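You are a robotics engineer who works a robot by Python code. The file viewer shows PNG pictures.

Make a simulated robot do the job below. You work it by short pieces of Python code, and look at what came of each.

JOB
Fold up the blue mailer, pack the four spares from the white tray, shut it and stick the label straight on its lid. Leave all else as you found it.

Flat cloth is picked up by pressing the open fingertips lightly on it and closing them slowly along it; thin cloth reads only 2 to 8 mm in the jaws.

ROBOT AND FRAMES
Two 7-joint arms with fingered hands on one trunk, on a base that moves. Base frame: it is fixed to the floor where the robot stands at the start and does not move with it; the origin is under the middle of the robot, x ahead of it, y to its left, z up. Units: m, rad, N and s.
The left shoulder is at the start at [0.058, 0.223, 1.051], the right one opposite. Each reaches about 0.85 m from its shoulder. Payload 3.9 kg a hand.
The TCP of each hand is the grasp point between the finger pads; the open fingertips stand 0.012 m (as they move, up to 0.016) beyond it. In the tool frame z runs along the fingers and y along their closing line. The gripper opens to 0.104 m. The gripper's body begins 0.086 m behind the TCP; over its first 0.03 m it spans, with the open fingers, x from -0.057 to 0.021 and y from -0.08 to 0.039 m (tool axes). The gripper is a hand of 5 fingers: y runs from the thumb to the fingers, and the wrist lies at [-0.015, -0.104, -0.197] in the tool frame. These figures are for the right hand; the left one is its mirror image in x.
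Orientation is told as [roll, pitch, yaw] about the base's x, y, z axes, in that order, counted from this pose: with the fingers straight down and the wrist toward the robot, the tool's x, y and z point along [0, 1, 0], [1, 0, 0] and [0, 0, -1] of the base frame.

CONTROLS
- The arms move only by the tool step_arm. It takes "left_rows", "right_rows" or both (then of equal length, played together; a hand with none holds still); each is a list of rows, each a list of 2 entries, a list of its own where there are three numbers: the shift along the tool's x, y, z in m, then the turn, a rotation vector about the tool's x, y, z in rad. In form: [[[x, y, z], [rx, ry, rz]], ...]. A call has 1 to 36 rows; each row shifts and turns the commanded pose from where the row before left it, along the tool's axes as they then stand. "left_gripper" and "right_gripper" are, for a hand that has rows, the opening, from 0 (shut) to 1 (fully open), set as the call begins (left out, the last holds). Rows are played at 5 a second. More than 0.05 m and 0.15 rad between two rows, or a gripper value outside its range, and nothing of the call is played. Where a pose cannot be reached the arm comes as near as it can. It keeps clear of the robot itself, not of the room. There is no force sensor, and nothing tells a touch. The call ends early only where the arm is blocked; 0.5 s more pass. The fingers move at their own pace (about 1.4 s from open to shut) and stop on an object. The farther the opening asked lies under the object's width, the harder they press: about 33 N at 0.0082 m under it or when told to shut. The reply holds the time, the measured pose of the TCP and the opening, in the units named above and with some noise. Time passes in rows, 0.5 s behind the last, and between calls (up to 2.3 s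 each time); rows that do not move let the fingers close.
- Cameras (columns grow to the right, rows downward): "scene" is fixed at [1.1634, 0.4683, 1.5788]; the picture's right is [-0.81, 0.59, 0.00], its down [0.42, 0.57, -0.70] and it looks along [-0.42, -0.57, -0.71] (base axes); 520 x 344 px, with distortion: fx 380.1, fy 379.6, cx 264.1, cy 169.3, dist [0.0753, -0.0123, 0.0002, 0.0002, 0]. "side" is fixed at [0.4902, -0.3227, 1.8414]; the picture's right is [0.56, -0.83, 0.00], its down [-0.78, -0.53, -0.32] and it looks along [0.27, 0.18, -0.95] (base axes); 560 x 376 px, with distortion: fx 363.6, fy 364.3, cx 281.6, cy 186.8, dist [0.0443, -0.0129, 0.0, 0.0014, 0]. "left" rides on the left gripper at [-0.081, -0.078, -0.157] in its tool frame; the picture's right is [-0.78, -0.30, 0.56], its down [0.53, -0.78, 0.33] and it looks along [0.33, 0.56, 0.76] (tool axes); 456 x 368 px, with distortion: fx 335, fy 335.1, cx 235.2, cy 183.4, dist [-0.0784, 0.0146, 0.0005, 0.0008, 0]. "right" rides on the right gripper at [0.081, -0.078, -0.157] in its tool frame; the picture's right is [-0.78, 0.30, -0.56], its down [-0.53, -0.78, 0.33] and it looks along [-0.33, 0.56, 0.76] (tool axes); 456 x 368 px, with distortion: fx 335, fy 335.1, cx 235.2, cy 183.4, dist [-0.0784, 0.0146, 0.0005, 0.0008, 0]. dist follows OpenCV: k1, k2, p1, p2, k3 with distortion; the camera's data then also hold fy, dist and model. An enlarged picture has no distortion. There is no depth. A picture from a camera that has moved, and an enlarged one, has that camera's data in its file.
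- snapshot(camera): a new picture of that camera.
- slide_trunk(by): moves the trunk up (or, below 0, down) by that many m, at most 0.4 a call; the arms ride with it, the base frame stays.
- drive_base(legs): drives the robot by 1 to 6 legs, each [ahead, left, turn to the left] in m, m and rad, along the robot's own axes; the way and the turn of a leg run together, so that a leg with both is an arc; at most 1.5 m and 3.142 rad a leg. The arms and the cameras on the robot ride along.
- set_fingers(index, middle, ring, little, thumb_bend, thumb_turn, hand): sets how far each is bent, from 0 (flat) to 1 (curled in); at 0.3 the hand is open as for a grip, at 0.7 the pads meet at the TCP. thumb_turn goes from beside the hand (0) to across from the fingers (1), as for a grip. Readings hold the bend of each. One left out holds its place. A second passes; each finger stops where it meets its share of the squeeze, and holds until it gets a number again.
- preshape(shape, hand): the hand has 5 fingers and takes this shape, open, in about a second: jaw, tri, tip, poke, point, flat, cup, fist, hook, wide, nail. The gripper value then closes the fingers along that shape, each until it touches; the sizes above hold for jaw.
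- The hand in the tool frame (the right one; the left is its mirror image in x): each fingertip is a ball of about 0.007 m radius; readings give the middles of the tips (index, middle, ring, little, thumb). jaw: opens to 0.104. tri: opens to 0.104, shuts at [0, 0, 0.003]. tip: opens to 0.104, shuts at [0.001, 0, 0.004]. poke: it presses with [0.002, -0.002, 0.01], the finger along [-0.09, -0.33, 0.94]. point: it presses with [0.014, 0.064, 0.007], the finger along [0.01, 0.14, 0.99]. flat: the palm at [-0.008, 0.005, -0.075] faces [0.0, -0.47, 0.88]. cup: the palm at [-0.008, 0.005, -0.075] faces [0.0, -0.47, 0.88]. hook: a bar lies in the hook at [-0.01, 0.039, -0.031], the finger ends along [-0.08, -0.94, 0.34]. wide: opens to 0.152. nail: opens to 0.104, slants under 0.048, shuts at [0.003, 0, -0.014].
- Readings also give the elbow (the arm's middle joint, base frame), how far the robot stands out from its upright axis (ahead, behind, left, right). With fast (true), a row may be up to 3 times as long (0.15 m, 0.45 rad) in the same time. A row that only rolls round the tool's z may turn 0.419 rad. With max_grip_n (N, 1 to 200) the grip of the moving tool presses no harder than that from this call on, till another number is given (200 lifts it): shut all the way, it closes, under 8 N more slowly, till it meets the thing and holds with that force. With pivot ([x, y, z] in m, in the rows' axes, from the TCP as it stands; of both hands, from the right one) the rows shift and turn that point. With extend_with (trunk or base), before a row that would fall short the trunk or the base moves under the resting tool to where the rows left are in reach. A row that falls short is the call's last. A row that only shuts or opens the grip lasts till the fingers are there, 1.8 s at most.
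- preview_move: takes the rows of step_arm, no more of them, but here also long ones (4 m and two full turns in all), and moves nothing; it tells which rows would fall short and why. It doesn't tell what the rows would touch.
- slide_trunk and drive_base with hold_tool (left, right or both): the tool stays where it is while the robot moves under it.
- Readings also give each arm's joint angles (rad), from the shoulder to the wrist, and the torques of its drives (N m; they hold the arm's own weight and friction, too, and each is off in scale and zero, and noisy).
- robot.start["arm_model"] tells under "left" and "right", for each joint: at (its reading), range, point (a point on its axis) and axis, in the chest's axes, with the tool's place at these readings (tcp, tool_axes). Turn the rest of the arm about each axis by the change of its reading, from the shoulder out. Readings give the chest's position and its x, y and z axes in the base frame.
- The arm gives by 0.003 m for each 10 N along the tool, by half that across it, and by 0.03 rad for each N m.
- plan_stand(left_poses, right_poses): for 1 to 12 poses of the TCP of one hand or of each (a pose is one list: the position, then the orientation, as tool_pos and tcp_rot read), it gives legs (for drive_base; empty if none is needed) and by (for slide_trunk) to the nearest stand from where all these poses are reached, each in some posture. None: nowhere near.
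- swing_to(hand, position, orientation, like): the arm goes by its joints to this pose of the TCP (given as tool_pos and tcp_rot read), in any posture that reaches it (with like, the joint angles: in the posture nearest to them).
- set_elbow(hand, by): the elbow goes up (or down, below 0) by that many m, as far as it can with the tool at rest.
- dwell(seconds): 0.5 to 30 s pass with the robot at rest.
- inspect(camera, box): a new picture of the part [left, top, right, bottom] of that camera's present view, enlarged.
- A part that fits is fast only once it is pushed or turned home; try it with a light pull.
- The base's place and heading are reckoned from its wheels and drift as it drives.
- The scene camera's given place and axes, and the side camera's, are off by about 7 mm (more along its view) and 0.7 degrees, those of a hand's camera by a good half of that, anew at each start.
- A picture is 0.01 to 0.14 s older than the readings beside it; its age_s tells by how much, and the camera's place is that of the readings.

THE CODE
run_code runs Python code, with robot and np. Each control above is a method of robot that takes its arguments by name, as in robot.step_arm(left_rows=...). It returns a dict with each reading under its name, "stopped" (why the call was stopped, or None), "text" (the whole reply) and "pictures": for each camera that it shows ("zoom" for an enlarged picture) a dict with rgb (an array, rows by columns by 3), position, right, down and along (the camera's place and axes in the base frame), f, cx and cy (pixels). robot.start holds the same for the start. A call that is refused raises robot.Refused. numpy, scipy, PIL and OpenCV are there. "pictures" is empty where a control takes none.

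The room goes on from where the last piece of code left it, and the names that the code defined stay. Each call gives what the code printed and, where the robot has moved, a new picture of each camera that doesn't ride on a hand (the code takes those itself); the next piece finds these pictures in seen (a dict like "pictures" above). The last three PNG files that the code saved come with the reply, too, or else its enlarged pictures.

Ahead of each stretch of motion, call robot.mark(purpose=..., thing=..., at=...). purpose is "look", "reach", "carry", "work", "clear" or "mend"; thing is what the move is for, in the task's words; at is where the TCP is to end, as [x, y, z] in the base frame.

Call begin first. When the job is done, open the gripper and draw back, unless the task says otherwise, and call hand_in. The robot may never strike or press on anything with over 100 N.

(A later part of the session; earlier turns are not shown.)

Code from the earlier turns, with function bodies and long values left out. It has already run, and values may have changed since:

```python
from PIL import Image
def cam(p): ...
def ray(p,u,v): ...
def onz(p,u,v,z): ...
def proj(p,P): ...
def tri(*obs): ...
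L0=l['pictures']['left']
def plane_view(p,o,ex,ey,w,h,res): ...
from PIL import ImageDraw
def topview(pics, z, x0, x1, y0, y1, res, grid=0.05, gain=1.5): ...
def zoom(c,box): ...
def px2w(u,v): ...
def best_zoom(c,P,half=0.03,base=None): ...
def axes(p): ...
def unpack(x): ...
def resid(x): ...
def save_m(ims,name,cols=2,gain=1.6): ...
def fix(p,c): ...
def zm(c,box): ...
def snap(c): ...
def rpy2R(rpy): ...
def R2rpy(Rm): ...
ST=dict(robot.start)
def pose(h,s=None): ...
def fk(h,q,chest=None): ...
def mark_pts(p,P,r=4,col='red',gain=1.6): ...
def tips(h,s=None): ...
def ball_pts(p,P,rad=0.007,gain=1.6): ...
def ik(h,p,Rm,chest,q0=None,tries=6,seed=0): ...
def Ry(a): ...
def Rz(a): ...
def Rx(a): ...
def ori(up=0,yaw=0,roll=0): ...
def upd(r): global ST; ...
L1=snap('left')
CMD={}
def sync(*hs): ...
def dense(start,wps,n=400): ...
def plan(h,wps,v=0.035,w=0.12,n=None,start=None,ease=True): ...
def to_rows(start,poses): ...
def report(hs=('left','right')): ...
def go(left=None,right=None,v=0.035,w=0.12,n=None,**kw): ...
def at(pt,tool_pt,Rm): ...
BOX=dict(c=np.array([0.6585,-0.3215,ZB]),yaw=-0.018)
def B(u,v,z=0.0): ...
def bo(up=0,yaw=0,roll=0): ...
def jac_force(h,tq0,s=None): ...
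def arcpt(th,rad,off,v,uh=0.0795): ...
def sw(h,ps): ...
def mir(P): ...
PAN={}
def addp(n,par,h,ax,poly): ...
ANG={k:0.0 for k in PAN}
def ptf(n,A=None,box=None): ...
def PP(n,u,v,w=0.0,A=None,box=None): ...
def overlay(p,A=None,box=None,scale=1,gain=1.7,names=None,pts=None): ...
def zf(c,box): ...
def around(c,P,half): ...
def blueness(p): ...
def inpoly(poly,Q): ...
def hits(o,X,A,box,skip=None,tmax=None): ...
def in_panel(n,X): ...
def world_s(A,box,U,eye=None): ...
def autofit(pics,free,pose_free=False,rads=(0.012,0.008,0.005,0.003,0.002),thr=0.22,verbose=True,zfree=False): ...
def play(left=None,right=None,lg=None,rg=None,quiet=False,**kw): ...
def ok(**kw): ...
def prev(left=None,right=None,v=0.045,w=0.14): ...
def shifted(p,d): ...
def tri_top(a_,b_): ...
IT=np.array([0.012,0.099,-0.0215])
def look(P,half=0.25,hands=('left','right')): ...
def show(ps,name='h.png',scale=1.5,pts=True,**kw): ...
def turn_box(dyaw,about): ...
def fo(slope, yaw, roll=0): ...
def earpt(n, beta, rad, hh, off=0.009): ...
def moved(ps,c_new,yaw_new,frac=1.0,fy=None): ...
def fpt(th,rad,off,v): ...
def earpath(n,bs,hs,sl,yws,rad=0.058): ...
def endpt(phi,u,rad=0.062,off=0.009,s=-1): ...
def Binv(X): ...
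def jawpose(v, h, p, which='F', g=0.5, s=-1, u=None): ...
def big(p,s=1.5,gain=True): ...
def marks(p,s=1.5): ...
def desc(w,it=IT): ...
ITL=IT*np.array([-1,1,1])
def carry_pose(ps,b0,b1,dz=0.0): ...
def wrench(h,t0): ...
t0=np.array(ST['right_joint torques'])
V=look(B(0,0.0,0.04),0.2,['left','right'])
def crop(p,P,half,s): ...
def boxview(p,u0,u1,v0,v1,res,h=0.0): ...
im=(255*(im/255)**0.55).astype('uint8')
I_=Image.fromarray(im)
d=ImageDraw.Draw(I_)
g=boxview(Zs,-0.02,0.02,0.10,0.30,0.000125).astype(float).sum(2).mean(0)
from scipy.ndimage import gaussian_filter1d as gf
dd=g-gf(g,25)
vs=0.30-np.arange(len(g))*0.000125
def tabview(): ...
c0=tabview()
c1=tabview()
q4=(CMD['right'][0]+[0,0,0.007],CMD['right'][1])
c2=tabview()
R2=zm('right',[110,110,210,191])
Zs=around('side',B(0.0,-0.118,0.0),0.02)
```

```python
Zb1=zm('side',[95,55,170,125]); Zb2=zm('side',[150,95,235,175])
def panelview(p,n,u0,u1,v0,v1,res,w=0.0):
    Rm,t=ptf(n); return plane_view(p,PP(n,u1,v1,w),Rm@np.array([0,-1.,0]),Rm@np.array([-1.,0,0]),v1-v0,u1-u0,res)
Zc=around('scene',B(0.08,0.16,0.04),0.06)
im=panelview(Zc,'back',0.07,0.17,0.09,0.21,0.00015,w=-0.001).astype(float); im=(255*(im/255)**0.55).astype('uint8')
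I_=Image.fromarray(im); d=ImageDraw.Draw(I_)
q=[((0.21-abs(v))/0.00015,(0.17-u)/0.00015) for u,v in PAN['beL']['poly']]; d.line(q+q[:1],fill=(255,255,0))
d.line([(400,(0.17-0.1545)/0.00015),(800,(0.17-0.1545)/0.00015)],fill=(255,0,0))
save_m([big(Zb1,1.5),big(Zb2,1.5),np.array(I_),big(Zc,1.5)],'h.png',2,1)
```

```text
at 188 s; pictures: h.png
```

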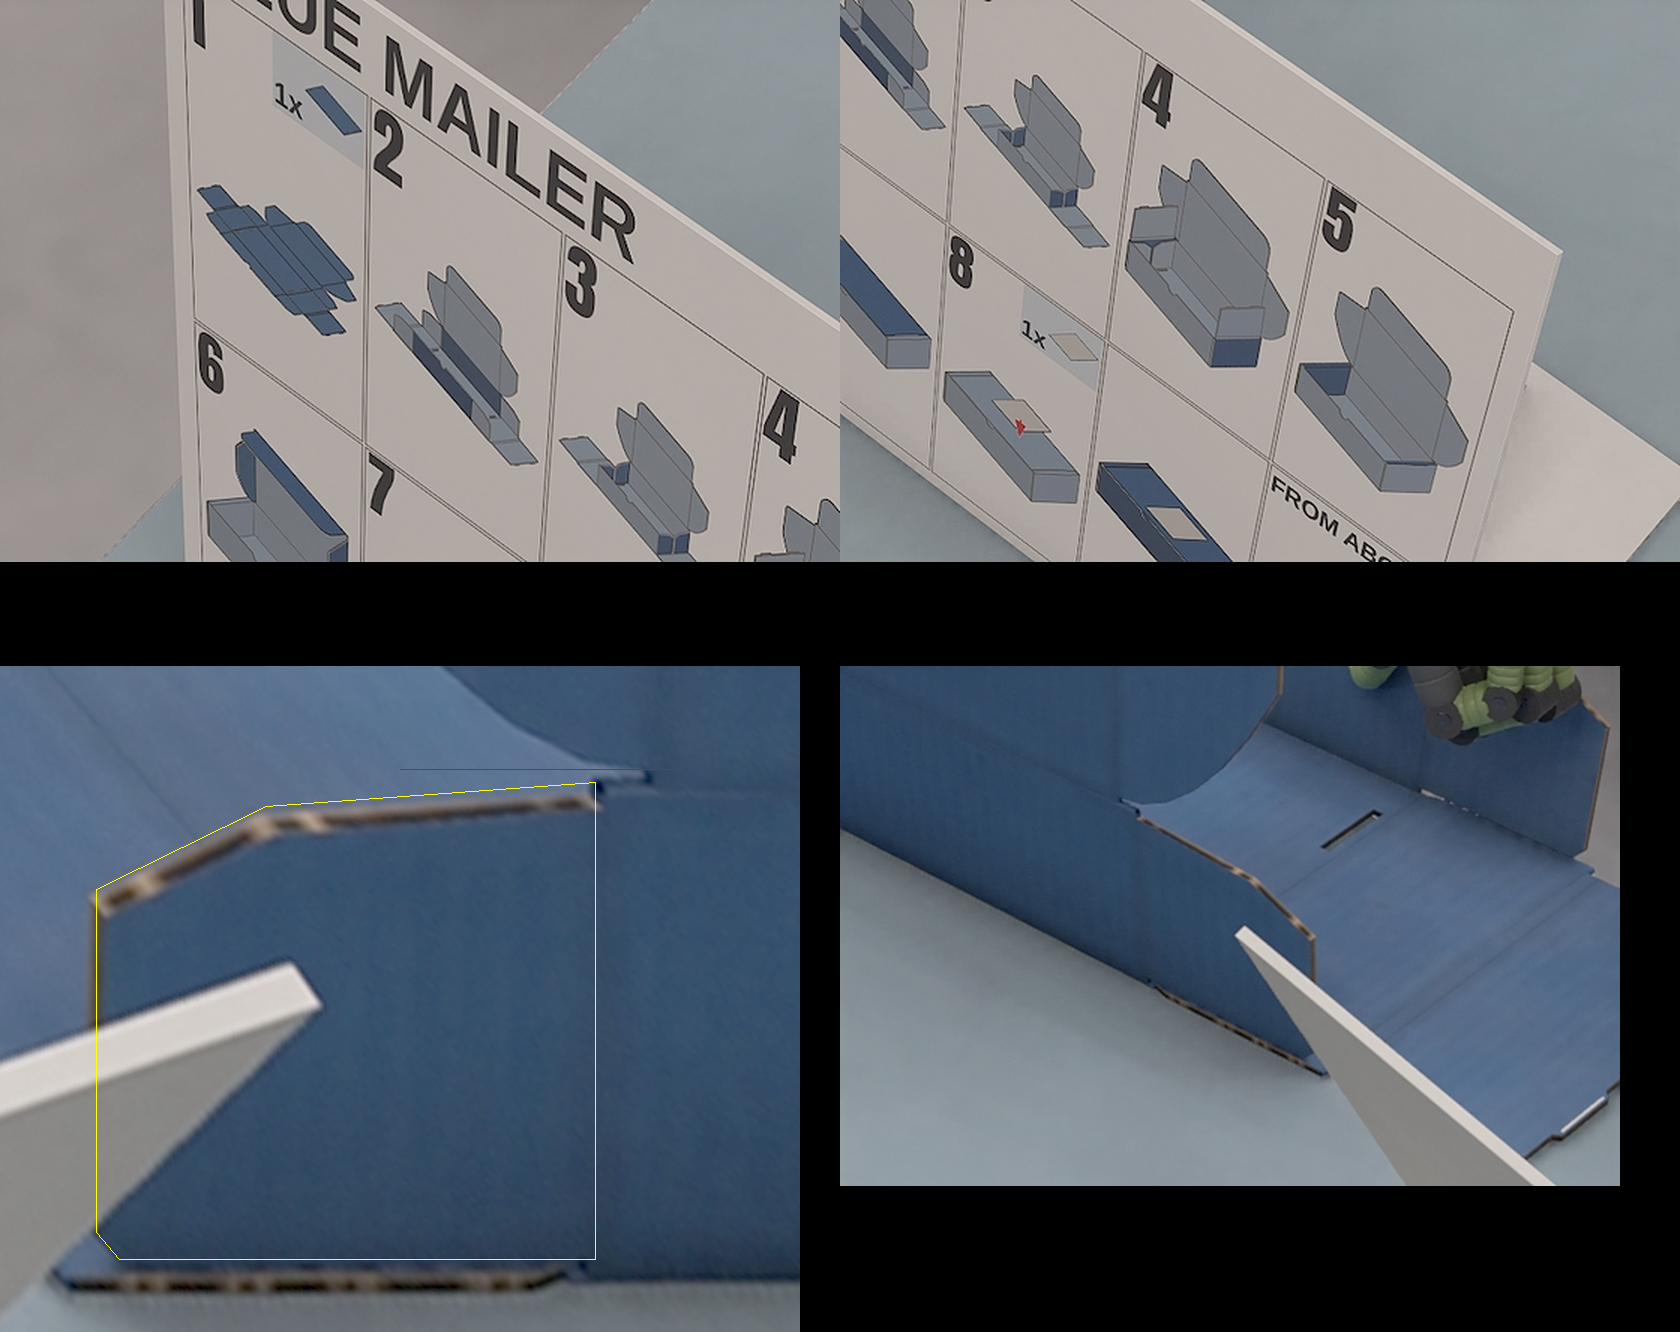

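```python
def seg(a,b,r,n=5): return [np.r_[np.array(a)+(np.array(b)-np.array(a))*t,r] for t in np.linspace(0,1,n)]
def hand_model(cfg,g=0.5):
    S=[];Nn=[]
    def add(nm,s): S.extend(s); Nn.extend([nm]*len(s))
    xs=[0.011,-0.008,-0.027,-0.045]
    if cfg=='index':
        add('tip',seg((0.0125,0.083,-0.038),IT,0.007,3)); add('index',seg((0.011,0.032,-0.081),(0.013,0.075,-0.046),0.009))
        for x in xs[1:]: add('curl',seg((x,0.032,-0.081),(x,0.016,-0.028),0.010,4)+seg((x,0.016,-0.028),(x,-0.018,-0.04),0.009,3))
        add('thumb',seg((0.015,-0.04,-0.115),(0.107,-0.046,-0.09),0.012,6))
    else:
        y=0.007+0.052*g
        for x,xt,zt in zip(xs,[0.006,-0.011,-0.028,-0.043],[0.005,0.005,0.002,-0.012]):
            pip=(0.5*(x+xt),0.034+0.03*g,-0.038-0.01*g+min(0,zt))
            add('fing',seg((x,0.032,-0.081),pip,0.010,4)+seg(pip,(xt,y,zt),0.008,4))
        add('thumb',seg((0.0,-0.04,-0.10),(0.0,-0.03-0.028*g,-0.045),0.014,4)+seg((0.0,-0.03-0.028*g,-0.045),(0,-y,0.004),0.008,4))
    for x in(0.003,-0.017,-0.038): add('palm',seg((x,0.018,-0.09),(0.5*x-0.008,-0.045,-0.145),0.019,5))
    add('wrist',seg((-0.015,-0.055,-0.155),(-0.015,-0.075,-0.172),0.04,2)+seg((-0.015,-0.104,-0.197),(-0.015,-0.104,-0.197),0.055,1))
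    add('cam',seg((0.081,-0.078,-0.157),(0.09,-0.093,-0.177),0.025,2))
    return np.array(S),np.array(Nn)
def hand_world(h,ps,cfg,g=0.5):
    S,Nn=hand_model(cfg,g); P_=S[:,:3]*([-1,1,1] if h=='left' else 1); return ps[0]+P_@ps[1].T,S[:,3],Nn
def pdist(n,X,A=None):
    Rm,t=ptf(n,A); L=(X-t)@Rm; poly=PAN[n]['poly']; ins=inpoly(poly,L); d=np.full(len(X),9.)
    for a,b in zip(poly,np.roll(poly,-1,0)):
        e=b-a; s=np.clip((L[:,:2]-a)@e/(e@e),0,1); d=np.minimum(d,np.linalg.norm(L[:,:2]-a-s[:,None]*e,axis=1))
    return np.hypot(np.where(ins,0,d),L[:,2])
def clear(h,wps,cfg,g=0.5,skip=(),start=None,A=None,other=None,v=0.01):
    out={}
    for i,ps in enumerate(plan(h,wps,v,0.06,start=start,ease=False)):
        X,rr,Nn=hand_world(h,ps,cfg,g)
        for n in PAN:
            if n in skip: continue
            d=pdist(n,X,A)-rr-0.001; j=d.argmin()
            if d[j]<out.get(n,(0.012,))[0]: out[n]=(round(d[j],4),Nn[j],i)
        m=X[:,0]>0.421
        if m.any():
            d=(X[m,2]-rr[m]-0.8475); j=d.argmin()
            if d[j]<out.get('bench',(0.012,))[0]: out['bench']=(round(d[j],4),Nn[m][j],i)
        if other is not None:
            Y,r2,N2=other; d=np.linalg.norm(X[:,None]-Y[None],axis=2)-rr[:,None]-r2[None]; j,k=np.unravel_index(d.argmin(),d.shape)
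            if d[j,k]<out.get('other',(0.03,))[0]: out['other']=(round(d[j,k],4),Nn[j],N2[k],i)
    return {k:tuple(map(str,x)) for k,x in out.items()}
ANG.update(outR=88,brR=85,inR=92,beR=90,feR=90)
RH=hand_world('right',pose('right'),'jaw',0.1)
wf1=[at(B(-0.066,0.10,0.07),ITL,fo(53,-88)),at(B(-0.07,0.085,0.098),ITL,fo(48,-75)),at(B(-0.10,0.04,0.095),ITL,fo(38,-55)),at(B(-0.108,0.02,0.060),ITL,fo(30,-42))]
wf2=[at(B(-0.084,0.02,0.060),ITL,fo(30,-42))]
print(clear('left',wf1,'index',other=RH),[round(sw('left',w),3) for w in wf1+wf2],ok(left=wf1+wf2))
wb1=[at(B(-0.10,0.05,0.075),ITL,fo(32,-48)),at(B(-0.085,0.11,0.105),ITL,fo(38,-60)),at(B(0.02,0.205,0.10),ITL,fo(45,-68)),at(B(0.085,0.222,0.078),ITL,fo(45,-74)),at(B(0.108,0.20,0.055),ITL,fo(42,-78)),at(B(0.108,0.135,0.052),ITL,fo(35,-84))]
wb2=[at(B(0.082,0.135,0.052),ITL,fo(35,-86))]
print(clear('left',wb1,'index',start=wf2[-1]),clear('left',wb2,'index',start=wb1[-1]),[round(sw('left',w),3) for w in wb1+wb2],ok(left=wf1+wf2+wb1+wb2))
print([ (w[0]+w[1]@np.array([0.015,-0.104,-0.197])).round(3) for w in wb1])
```

```text
preview(10): ['every row is in reach']
{'front': ('0.0039', 'tip', '0'), 'feL': ('0.0062', 'index', '0')} [np.float64(0.44), np.float64(0.398), np.float64(0.341), np.float64(0.346), np.float64(0.358)] True
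preview(21): ['every row is in reach']
{'front': ('-0.0033', 'tip', '0'), 'beL': ('0.0106', 'index', '49')} {'beL': ('-0.0074', 'tip', '2'), 'back': ('0.0063', 'tip', '2')} [np.float64(0.323), np.float64(0.314), np.float64(0.413), np.float64(0.494), np.float64(0.533), np.float64(0.564), np.float64(0.547)] True
[array([ 0.226, -0.269,  1.066]), array([ 0.274, -0.187,  1.119]), array([ 0.393, -0.073,  1.139]), array([ 0.471, -0.034,  1.117]), array([ 0.507, -0.037,  1.084]), array([ 0.535, -0.076,  1.055])]
at 188 s; pictures: scene, side
```

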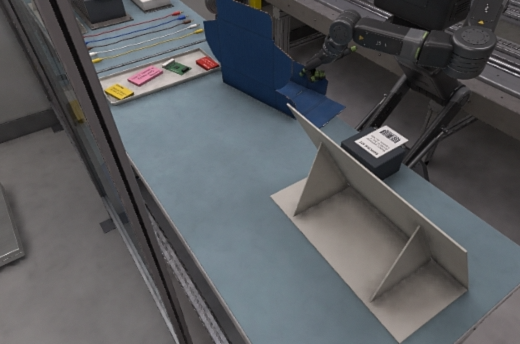

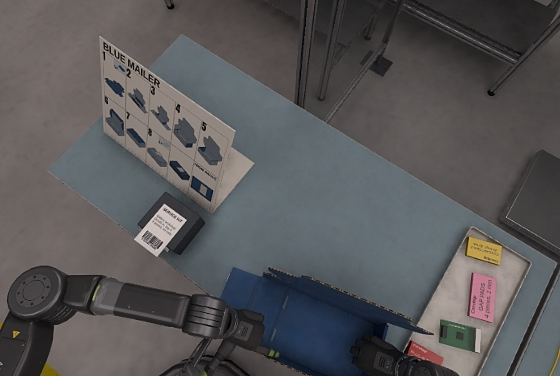

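```python
q5=jawpose(-0.1215,0.021,-3,'C',u=-0.013); q6=jawpose(-0.1215,0.014,-3,'C',u=-0.013)
print(Binv(pose('right')[0]))
robot.mark(purpose="mend",thing="front wall of the mailer",at=list(map(float,wf2[-1][0])))
Ls=plan('left',wf1,0.025,0.12); n=len(Ls)
Rs=[q5]*(n-2)+[((q5[0]+q6[0])/2,q5[1]),q6]
r=play(left=Ls,right=Rs,rg=0.0,max_grip_n=20)
def tabpics():
    L=snap('left'); out=[]
    for u in(0.042,-0.042):
        uv=proj(L,np.array([B(u,-0.117)]))[0]; x0=np.clip(uv[0]-38,0,379); y0=np.clip(uv[1]-30,0,306)
        out.append(big(zm('left',[x0,y0,x0+76,y0+61]),1.6))
    return L,out
L0,T0_=tabpics()
r=go(left=wf2,v=0.008)
L1,T1_=tabpics()
V=[around('scene',B(0,0,0.04),0.2),around('side',B(0,0,0.04),0.2),L1,snap('right')]
ANG['front']=89
autofit(V,['back','front','lid'],pose_free=True,rads=(0.005,0.003,0.002))
print(ST['right_fingertips'],wrench('right',t0).round(1))
save_m([big(L0,1.6),big(L1,1.6)]+T0_[:1]+T1_[:1]+[big(zm('right',[100,90,230,195]),1.6),overlay(V[1],scale=1.3)],'h.png',2,1)
```

```text
[-0.01393468 -0.12915981  0.0187    ]
Traceback (most recent call last):
  File "code109", line 6, in <module>
    r=play(left=Ls,right=Rs,rg=0.0,max_grip_n=20)
  File "code39", line 16, in play
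    r=upd(robot.step_arm(**a,**kw))
          ~~~~~~~~~~~~~~^^^^^^^^^^
Refused: row 1 steps farther than a row can; nothing moved
at 188 s; pictures: scene, side
```

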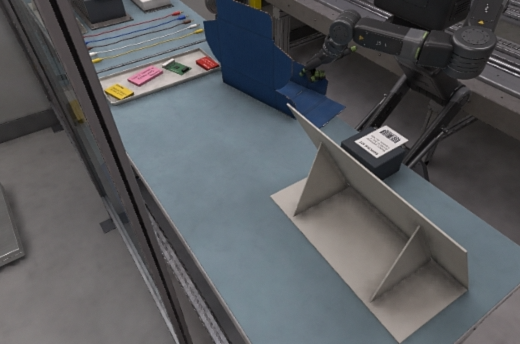

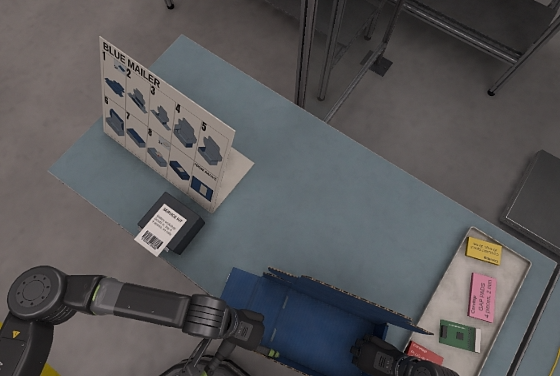

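```python
Rs=plan('right',[q5],n=2,ease=False); Rs=Rs+[q5]*(n-2-len(Rs))+[((q5[0]+q6[0])/2,q5[1]),q6]
r=play(left=Ls,right=Rs,rg=0.0,max_grip_n=20)
def tabpics(cam='left',s=-1):
    L=snap(cam); out=[]
    for u in(0.042,-0.042):
        uv=proj(L,np.array([B(u,s*0.117)]))[0]; x0=np.clip(uv[0]-38,0,379); y0=np.clip(uv[1]-30,0,306)
        out.append(big(zm(cam,[x0,y0,x0+76,y0+61]),1.6))
    return L,out
L0,T0_=tabpics()
r=go(left=wf2,v=0.008)
L1,T1_=tabpics()
V=[around('scene',B(0,0,0.04),0.2),around('side',B(0,0,0.04),0.2),L1,snap('right')]
ANG['front']=89
autofit(V,['back','front','lid'],pose_free=True,rads=(0.005,0.003,0.002))
print(ST['right_fingertips'],wrench('right',t0).round(1))
save_m([big(L0,1.6),big(L1,1.6)]+T0_[:1]+T1_[:1]+[big(zm('right',[100,90,230,195]),1.6),overlay(V[1],scale=1.3)],'h.png',2,1)
```

```text
left tcp [ 0.3173 -0.4007  0.8697] err mm [-2.8 -2.9  0.2] rot err [ 0.002 -0.003  0.003] w 0.1683 q [ 1.18  0.26 -1.61  2.12  0.3  -1.47  1.36] elbow [ 0.27 -0.03  1.02]
right tcp [ 0.5195 -0.571   0.8657] err mm [-0.1 -0.5  2.2] rot err [-0.001 -0.001  0.   ] w 0.0157 q [ 1.33  0.54 -1.2   0.74  1.83 -1.58 -1.65] elbow [ 0.25 -0.69  1.09]
left tcp [ 0.3419 -0.3934  0.8707] err mm [-1.6 -0.9  1.2] rot err [ 0.002 -0.002 -0.004] w 0.1689 q [ 1.2   0.3  -1.6   2.07  0.34 -1.39  1.32] elbow [ 0.27 -0.01  1.03]
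fit {'back': (85.5, 39), 'front': (88.5, 26), 'lid': (3.5, 2)} box [ 0.5043 -0.4453  0.8495] 0.2178 n [110, 41, 50, 50] med mm 0.48
[[0.0068, 0.0143, 0.0031], [-0.0106, 0.0145, 0.0017], [-0.0271, 0.0152, -0.0011], [-0.0422, 0.0168, -0.0129], [0.0006, -0.0051, 0.0017]] [-3.7  0.7 -5.4]
at 192 s; pictures: scene, side, h.png
```

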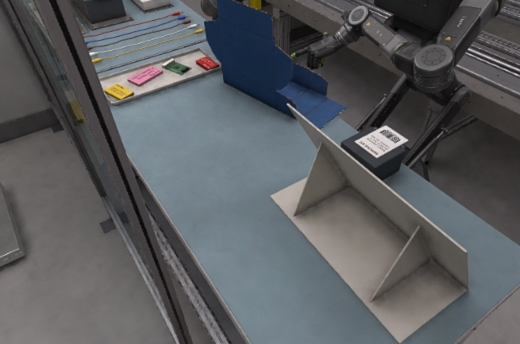

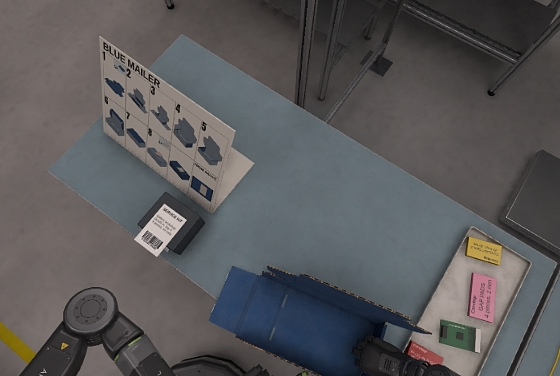

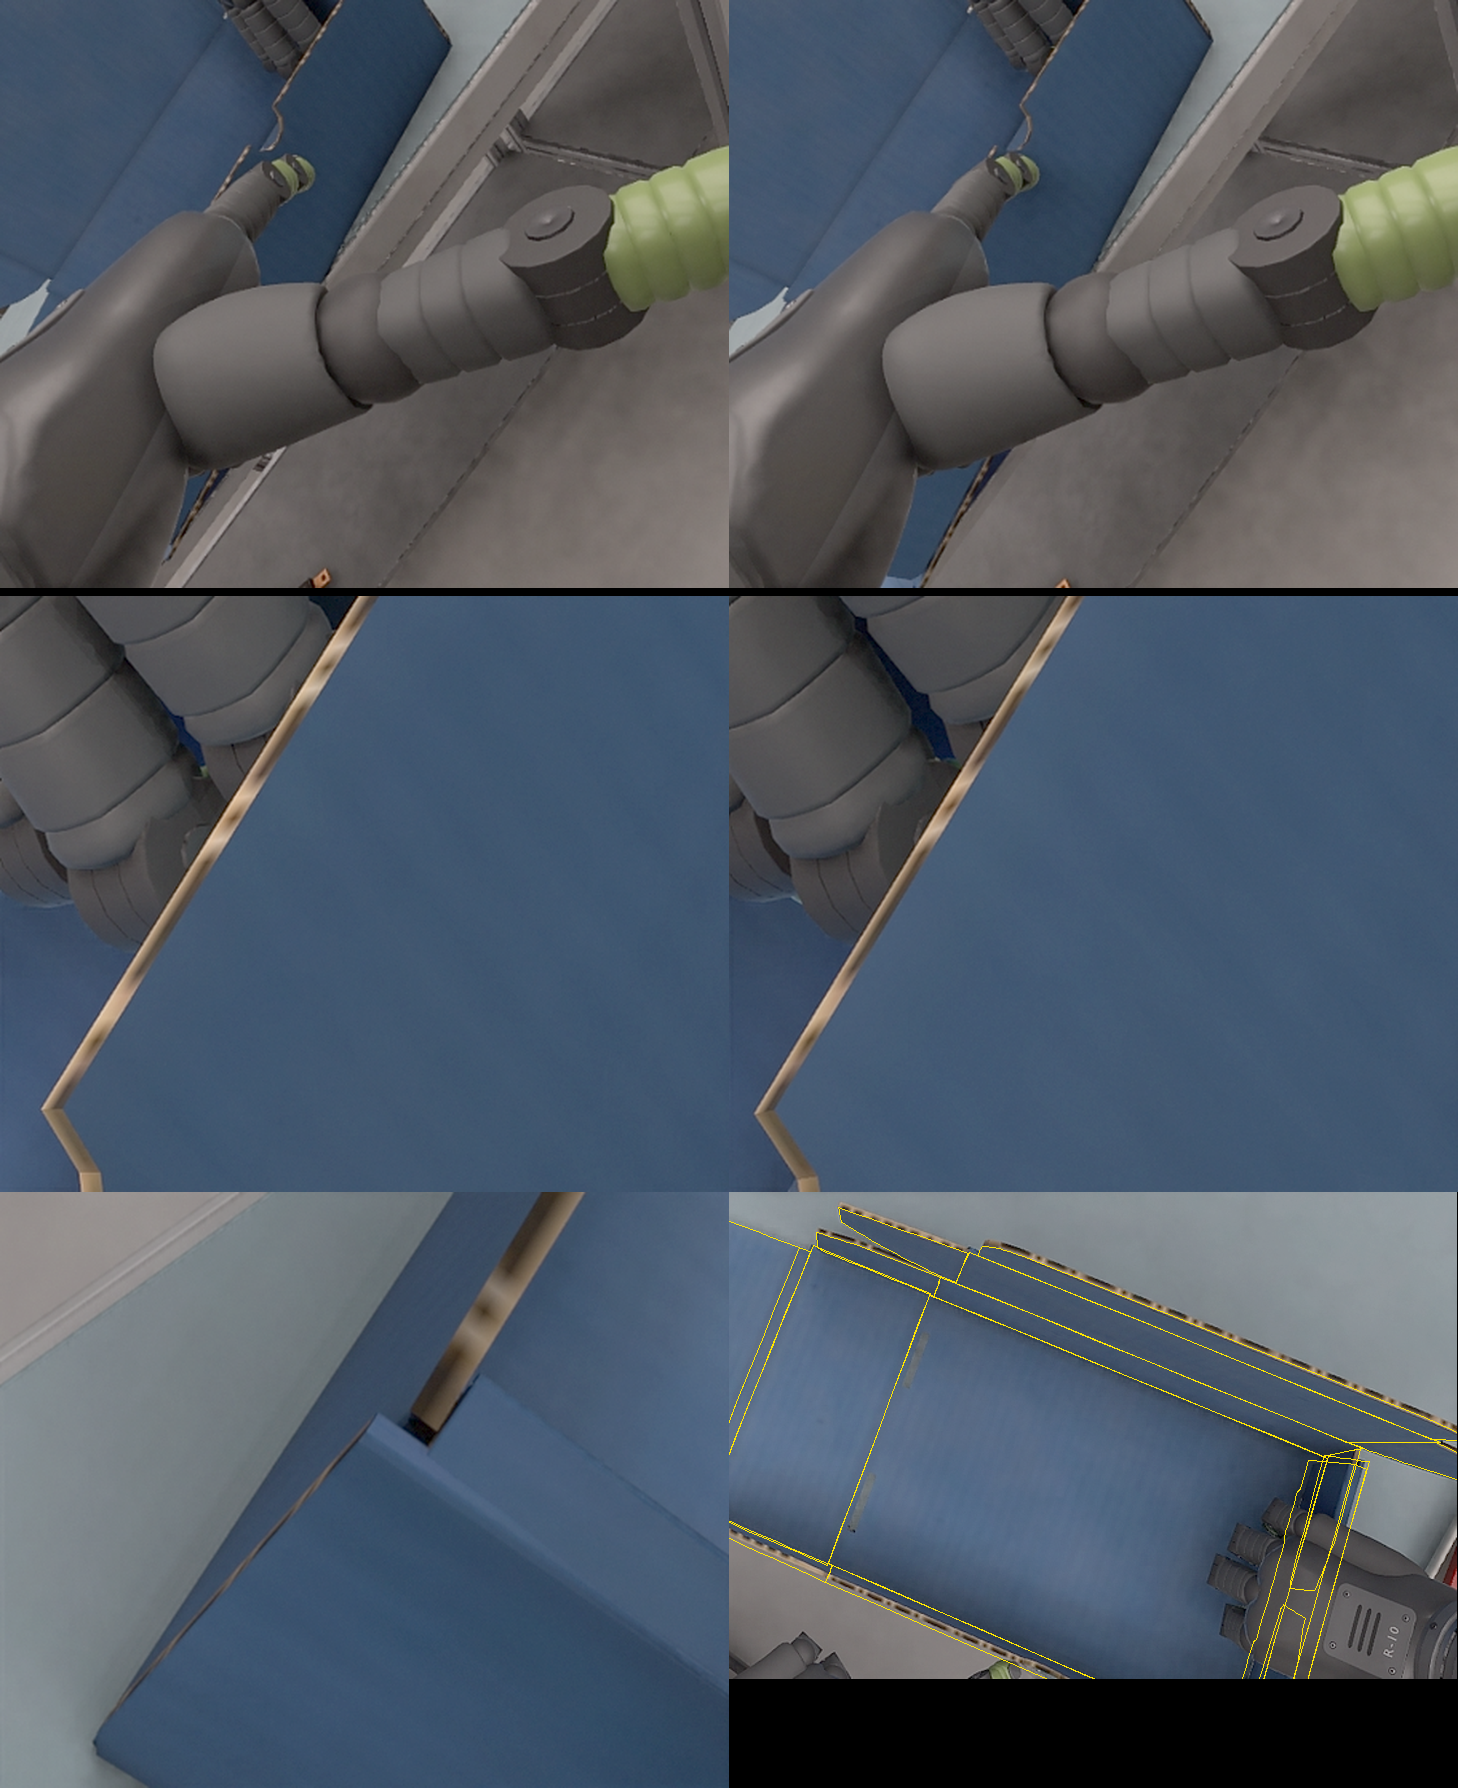

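```python
ANG['front']=91
wb1=[at(B(-0.102,0.04,0.072),ITL,fo(32,-46)),at(B(-0.085,0.11,0.108),ITL,fo(38,-60)),at(B(0.02,0.205,0.10),ITL,fo(45,-68)),at(B(0.085,0.222,0.078),ITL,fo(45,-74)),at(B(0.108,0.20,0.055),ITL,fo(42,-80)),at(B(0.106,0.115,0.052),ITL,fo(35,-90))]
wb2=[at(B(0.080,0.115,0.052),ITL,fo(35,-92))]
q7=(CMD['right'][0]-[0,0,0.005],CMD['right'][1])
print(clear('left',wb1,'index'))
robot.mark(purpose="mend",thing="back wall of the mailer",at=list(map(float,wb2[-1][0])))
if ok(left=wb1+wb2):
    r=go(left=wb1,right=[q7],v=0.035)
    L0,T0_=tabpics()
    if not r['bad']: r=go(left=wb2,v=0.008)
    L1,T1_=tabpics()
V=[around('scene',B(0,0,0.04),0.2),around('side',B(0,0,0.04),0.2),L1,snap('right')]
ANG['back']=89
autofit(V,['back','front','lid','beL'],pose_free=True,rads=(0.005,0.003,0.002))
print(ST['right_fingertips'],wrench('right',t0).round(1))
save_m([big(L1,1.6),overlay(V[1],scale=1.3)]+T0_[1:]+T1_[1:]+[big(zm('right',[100,90,230,195]),1.6),big(around('side',B(0.04,-0.118,0.0),0.02),1.3)],'h.png',2,1)
```

```text
{'front': ('0.0044', 'tip', '0'), 'beL': ('0.0105', 'index', '52')}
preview(14): ['every row is in reach']
left tcp [ 0.5742 -0.2142  0.872 ] err mm [ 0.3 -0.6  2.2] rot err [ 0.    -0.003  0.   ] w 0.1697 q [ 1.36  0.4  -1.35  0.86  1.97 -1.07 -1.1 ] elbow [0.28 0.02 1.08]
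right tcp [ 0.5183 -0.5697  0.8657] err mm [-1.3  0.8  7.2] rot err [-0.001 -0.001  0.   ] w 0.0143 q [ 1.33  0.54 -1.2   0.75  1.83 -1.58 -1.65] elbow [ 0.25 -0.69  1.08]
left tcp [ 0.5535 -0.2178  0.8703] err mm [1.6 1.2 0.5] rot err [-0.001 -0.001  0.008] w 0.1693 q [ 1.34  0.47 -1.36  1.    1.95 -1.05 -1.04] elbow [0.27 0.04 1.08]
fit {'back': (87.0, 38), 'front': (92.6, 5), 'lid': (11.0, 2), 'beL': (-9.1, 3)} box [ 0.4997 -0.4446  0.8495] 0.2274 n [99, 6, 9, 61] med mm 0.39
[[0.0045, 0.0123, 0.0021], [-0.0113, 0.0137, 0.0027], [-0.0271, 0.0152, -0.0011], [-0.0422, 0.0168, -0.0129], [0.0001, -0.0047, 0.0011]] [ -0.8   0.6 -12.7]
at 198 s; pictures: scene, side, h.png
```

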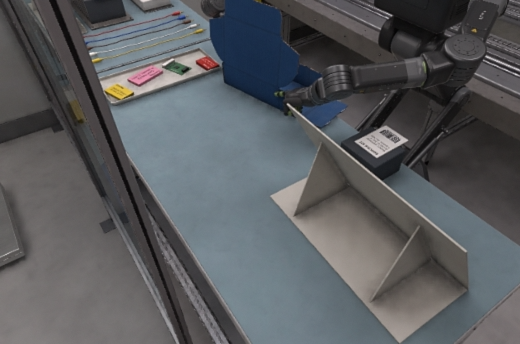

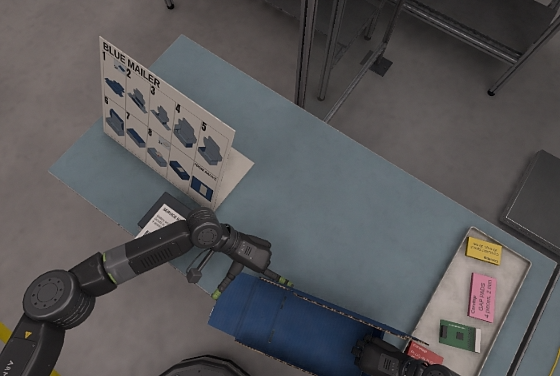

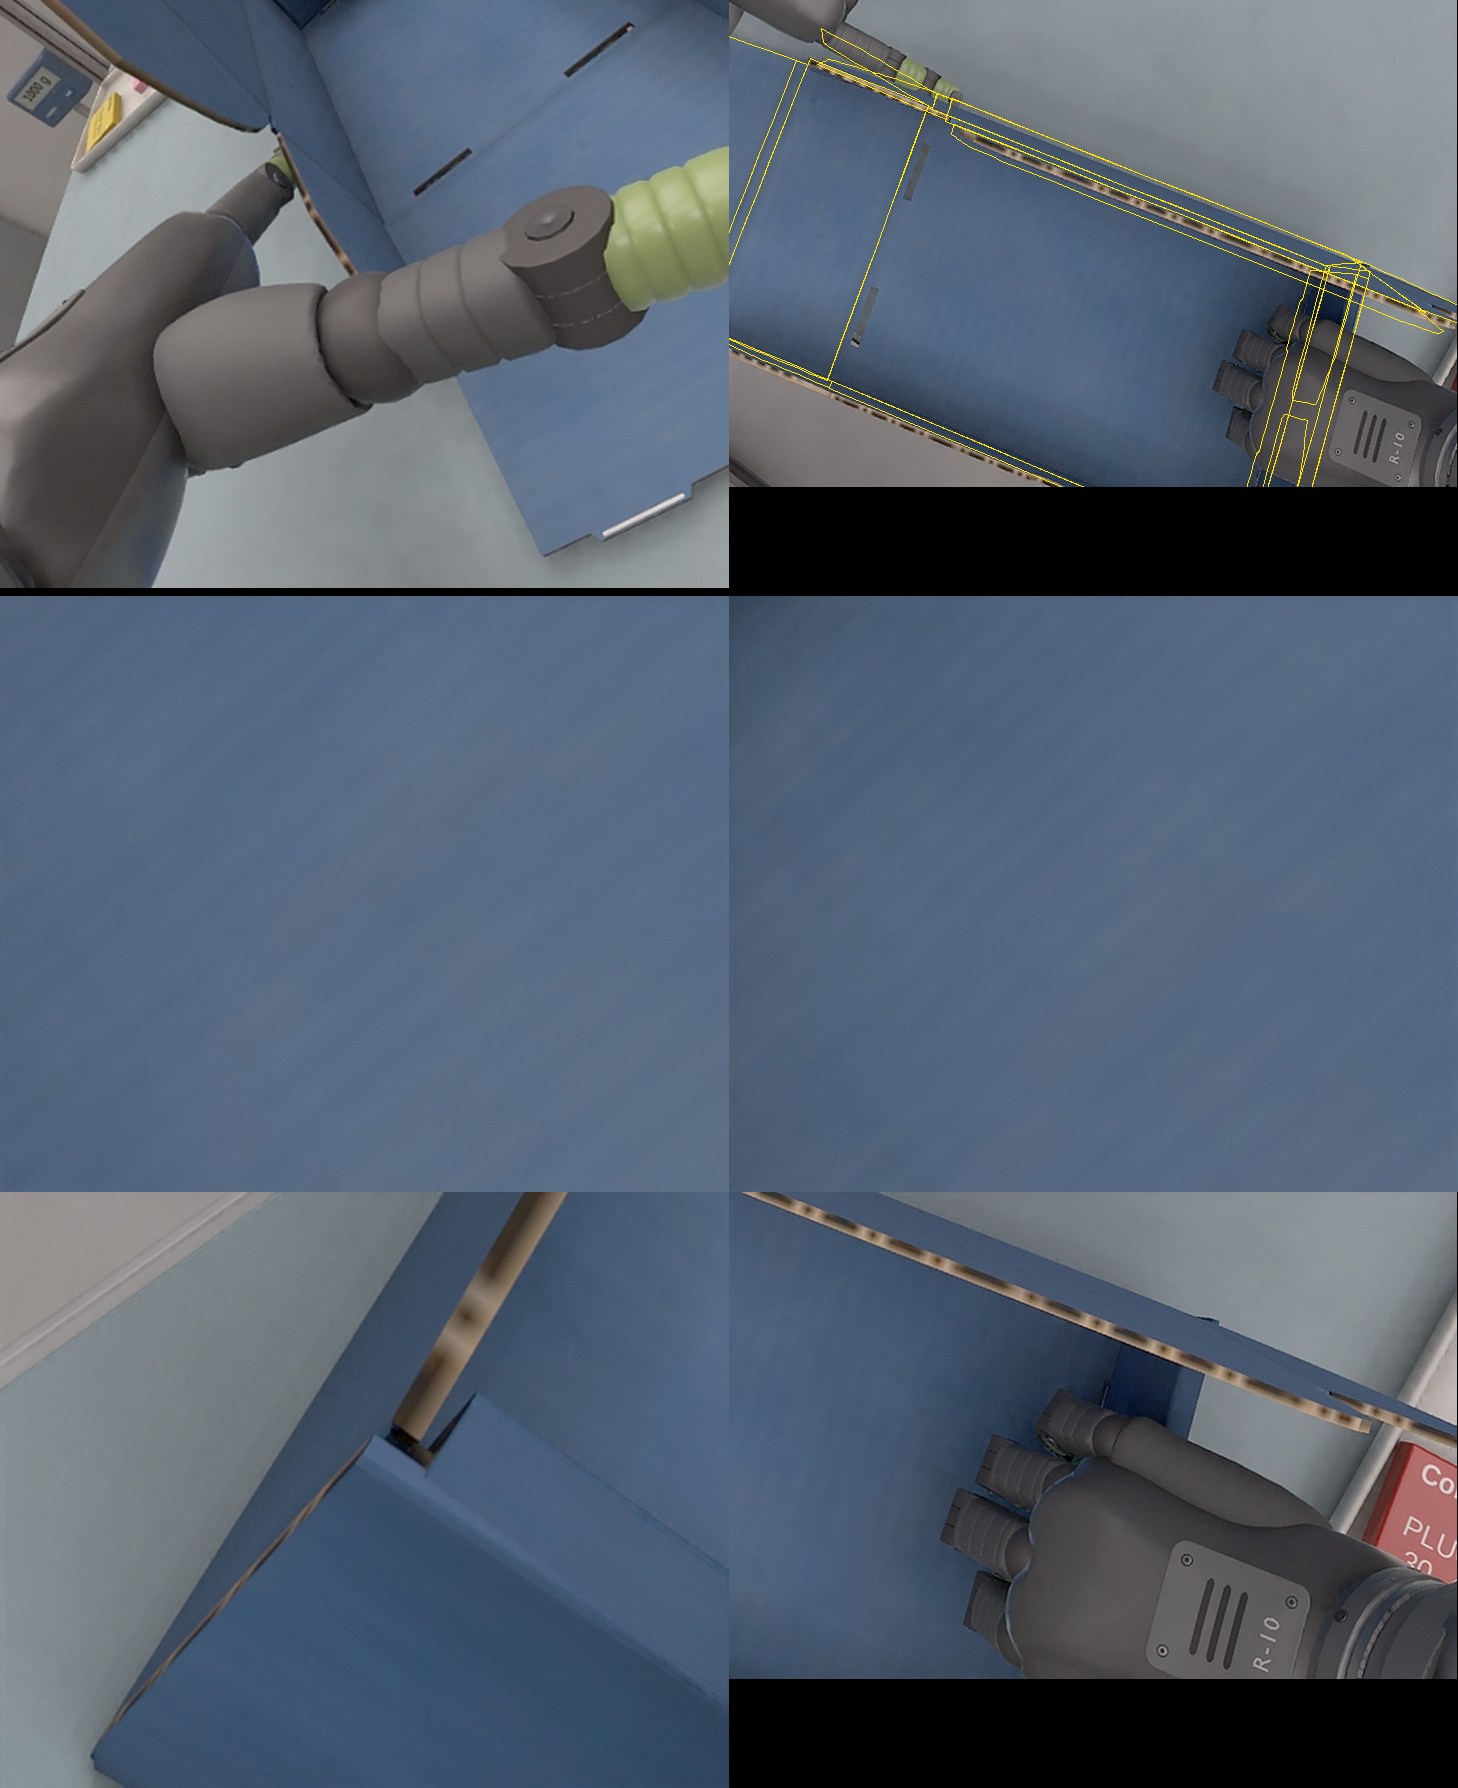

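```python
ANG.update(back=92,lid=3.5,beL=0,front=89.5)
autofit(V,['back','front'],pose_free=True,rads=(0.004,0.003,0.002))
Zs=around('side',B(0.04,-0.118,0.0),0.02)
c2,o2=crop(Zs,B(0.052,-0.117),50,7); c1,o1=crop(Zs,B(-0.04,-0.117),50,7)
L=snap('left'); print(proj(L,np.array([B(0.042,-0.117),B(-0.042,-0.117)])))
save_m([c1,c2,big(zm('left',[160,0,236,61]),1.6),overlay(V[0],scale=1.4)],'h.png',2,1)
```

```text
fit {'back': (91.6, 29), 'front': (92.6, 6)} box [ 0.4997 -0.4452  0.8495] 0.227 n [73, 7, 6, 67] med mm 0.39
[[212.04316191  -3.31445087]
 [266.74487521 -54.8075095 ]]
at 198 s; pictures: h.png
```

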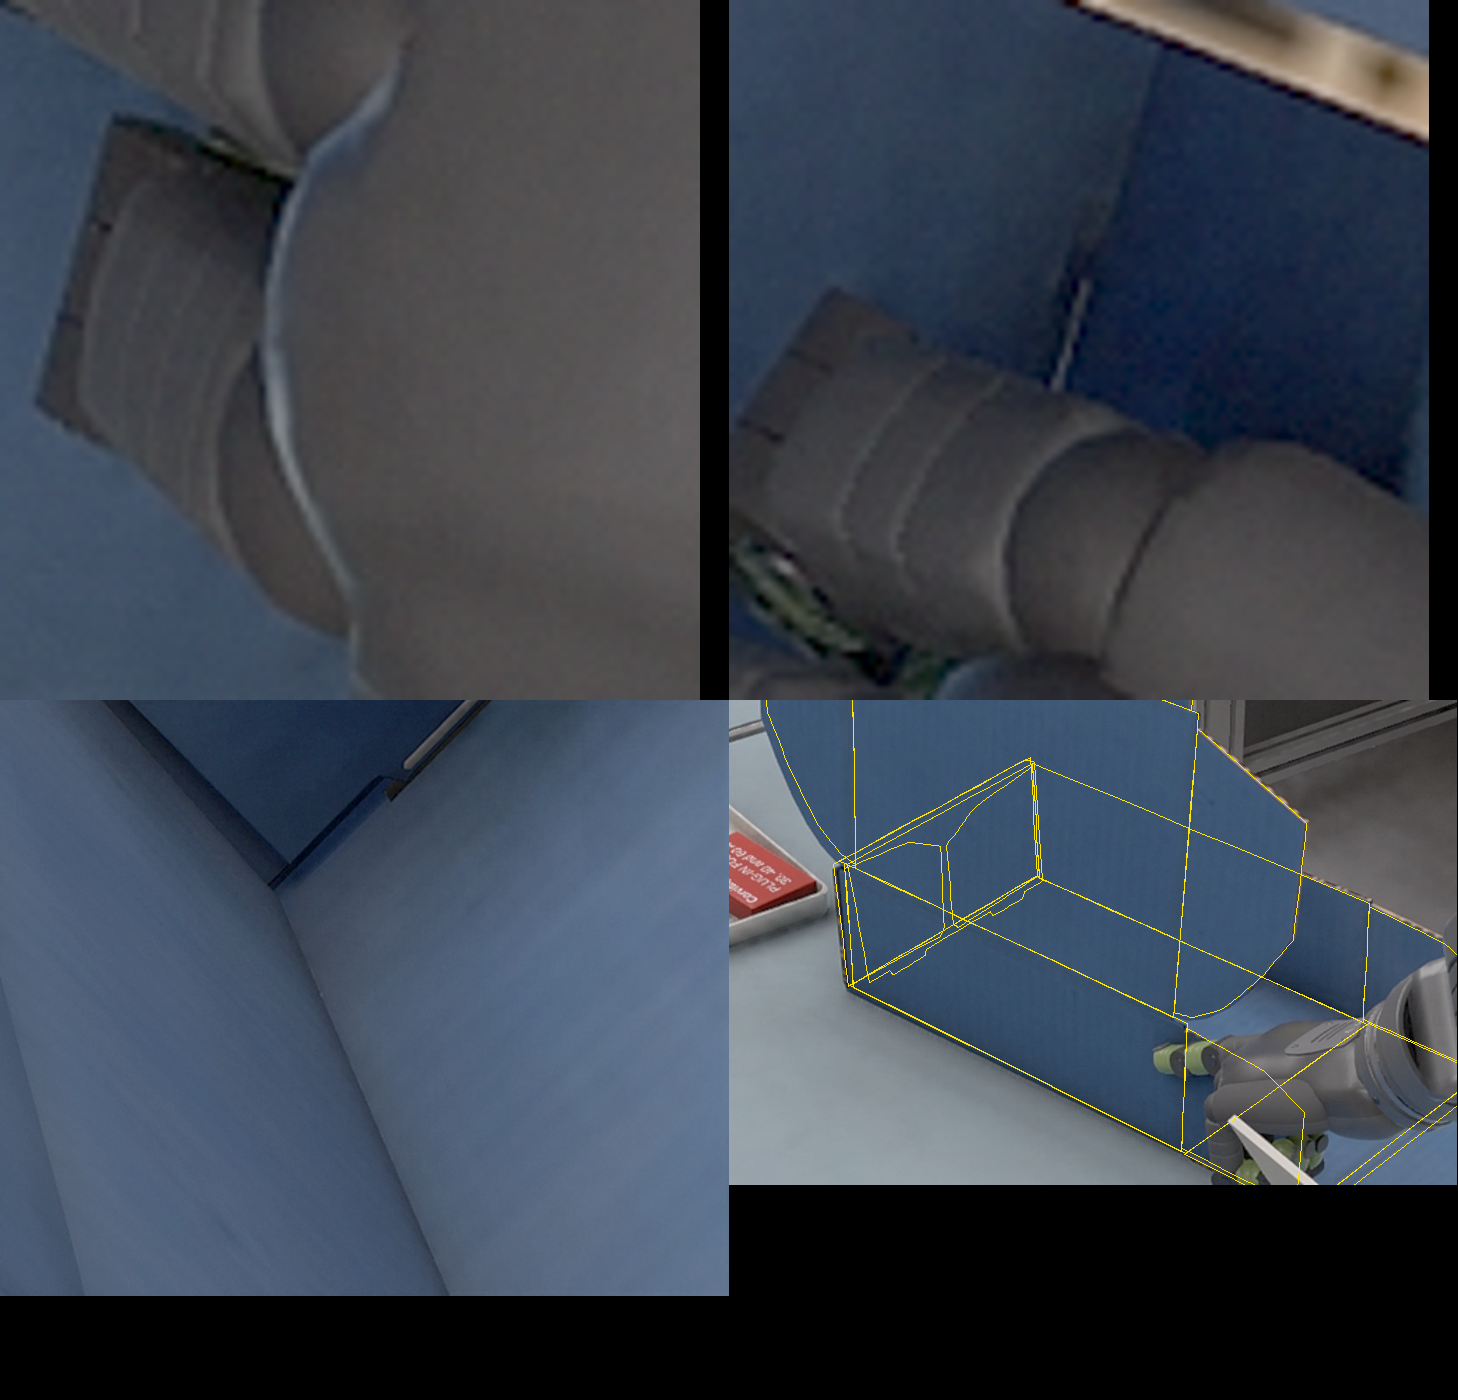

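```python
Rr=snap('right'); uv=proj(Rr,np.array([B(-0.076,-0.12,0.076)]))[0]; print(uv,Binv(Rr['position']))
Zr=zm('right',[140,100,216,161])
a=big(Zr,3.0); I_=Image.fromarray(a); d=ImageDraw.Draw(I_)
for x in range(0,456,20):
    for y in range(0,366,20): d.point((x*3+1,y*3+1),fill=(255,255,0))
    d.text((x*3,0),str(x),fill=(255,255,0))
for y in range(0,366,20): d.text((0,y*3),str(y),fill=(255,255,0))
I_.save('h.png')
```

```text
[181.28122926 126.59654813] [-0.0910878  -0.19506745  0.17964752]
at 198 s; pictures: h.png
```

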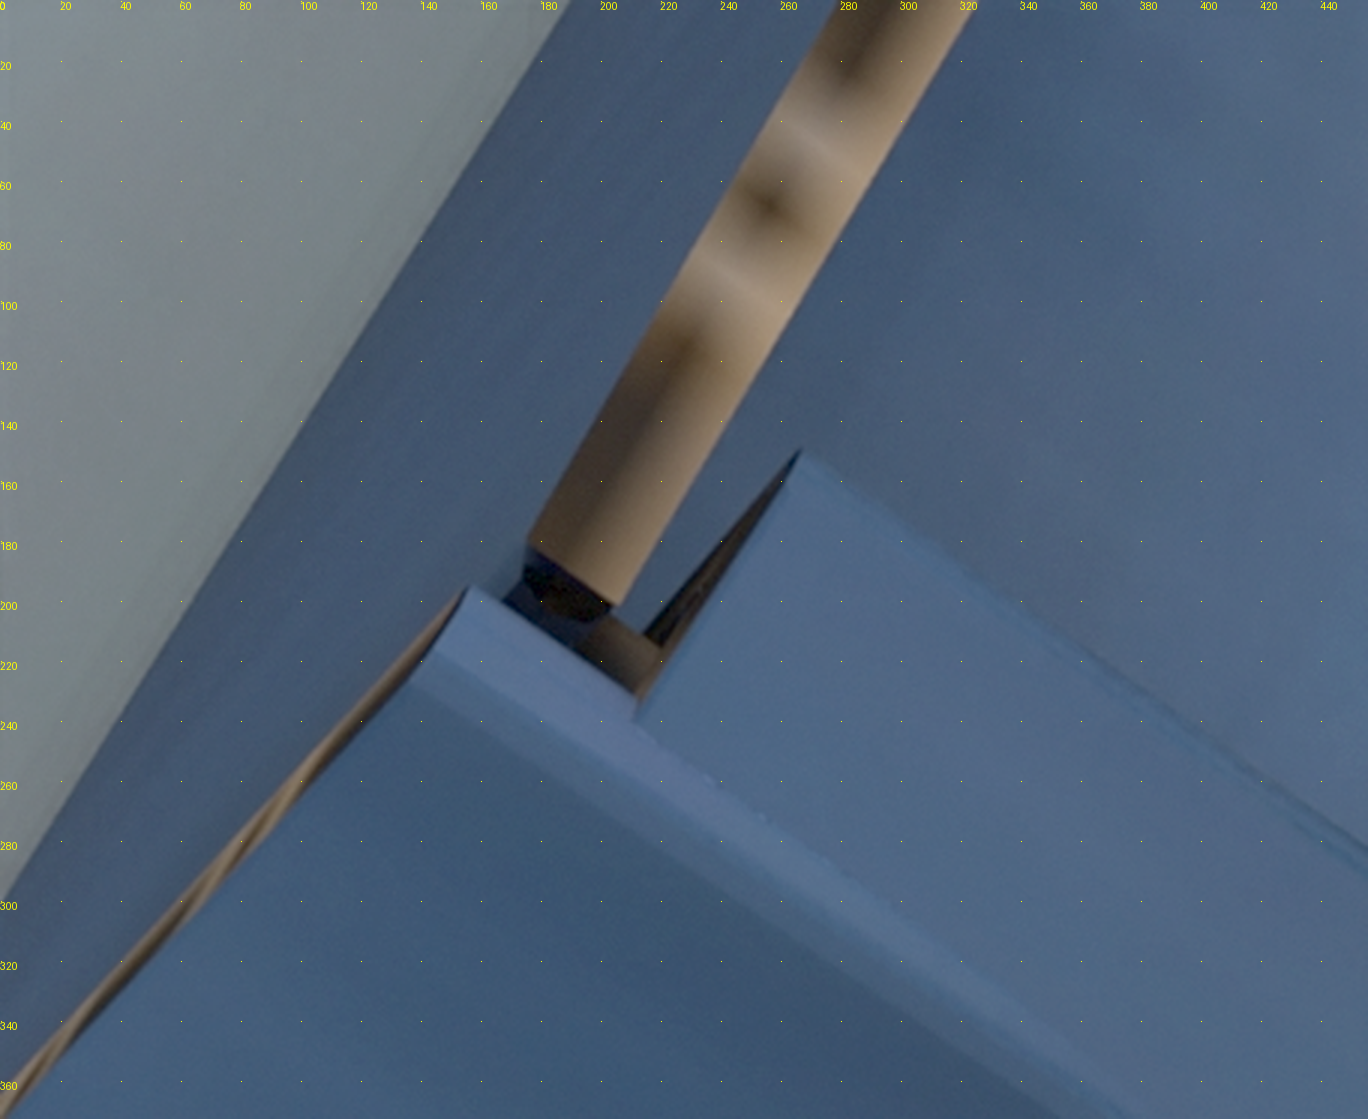

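```python
def onu(p,x,y,u):
    o,d=ray(p,x,y); o=Binv(o); d=Rz(-BOX['yaw'])@d; return o+d*(u-o[0])/d[0]
def onh(p,x,y,h): return Binv(onz(p,x,y,BOX['c'][2]+h))
f3=lambda x,y:((x+0.5)/3-0.5,(y+0.5)/3-0.5)
W1=onh(Zr,*f3(617,605),0.0745); W2=onh(Zr,*f3(978,0),0.0745); W3=onh(Zr,*f3(530,540),0.0745)
print('wall inner edge',W1.round(4),W2.round(4),'outer corner',W3.round(4))
dy=np.arctan2(W2[0]-W1[0],W2[1]-W1[1]); print('apparent yaw',np.degrees(dy))
for nm,(x,y) in dict(b_out=(640,712),b_mid=(720,587),b_in=(792,473),b_tip=(801,450),o_top=(468,588),o_cor=(430,650),ear_in=(645,635),ear_out=(636,697)).items():
    print(nm,onh(Zr,*f3(x,y),0.0755).round(4))
A_=onh(Zr,*f3(640,712),0.0755); B_=onh(Zr,*f3(792,473),0.0755); C_=Binv(Zr['position'])
du=(B_[0]-A_[0])-np.tan(dy)*(B_[1]-A_[1]); print('du',du,'rise',du*(C_[2]-0.0755)/(B_[0]-C_[0]-np.tan(dy)*(B_[1]-C_[1])))
```

```text
wall inner edge [-0.077  -0.1232  0.0745] [-0.0768 -0.1039  0.0745] outer corner [-0.0792 -0.1231  0.0745]
apparent yaw 0.47483497693145416
b_out [-0.0756 -0.1258  0.0755]
b_mid [-0.0755 -0.122   0.0755]
b_in [-0.0754 -0.1185  0.0755]
b_tip [-0.0754 -0.1179  0.0755]
o_top [-0.0799 -0.1257  0.0755]
o_cor [-0.0799 -0.1274  0.0755]
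ear_in [-0.0763 -0.1241  0.0755]
ear_out [-0.0759 -0.1255  0.0755]
du 0.00021625851719876641 rise 0.0014925674663997025
at 198 s; pictures: none, as the robot has not moved
```

```python
Za0=zm('left',[160,0,236,61])
robot.mark(purpose="mend",thing="tabs of the right end wall",at=list(map(float,pose('right')[0])))
r=play(right=[CMD['right']]*2,rg=0.3)
Za1=zm('left',[160,0,236,61]); Zr1=zm('right',[130,90,230,171]); Zs=around('side',B(0.04,-0.118,0.0),0.02)
print(ST['right_fingertips'],wrench('right',t0).round(1))
save_m([big(Za0,1.6),big(Za1,1.6),big(Zr1,1.6),big(Zs,1.3)],'h.png',2,1)
```

```text
right tcp [ 0.5193 -0.5714  0.8668] err mm [-0.3 -0.9  8.3] rot err [0.005 0.    0.   ] w 0.034 q [ 1.33  0.54 -1.19  0.74  1.83 -1.59 -1.65] elbow [ 0.25 -0.69  1.08]
[[0.0068, 0.0258, 0.004], [-0.0104, 0.0236, 0.0038], [-0.0267, 0.0229, -0.0005], [-0.0418, 0.0253, -0.0119], [-0.0003, -0.0232, 0.0019]] [ -3.6   4.7 -14.7]
at 200 s; pictures: scene, side, h.png
```

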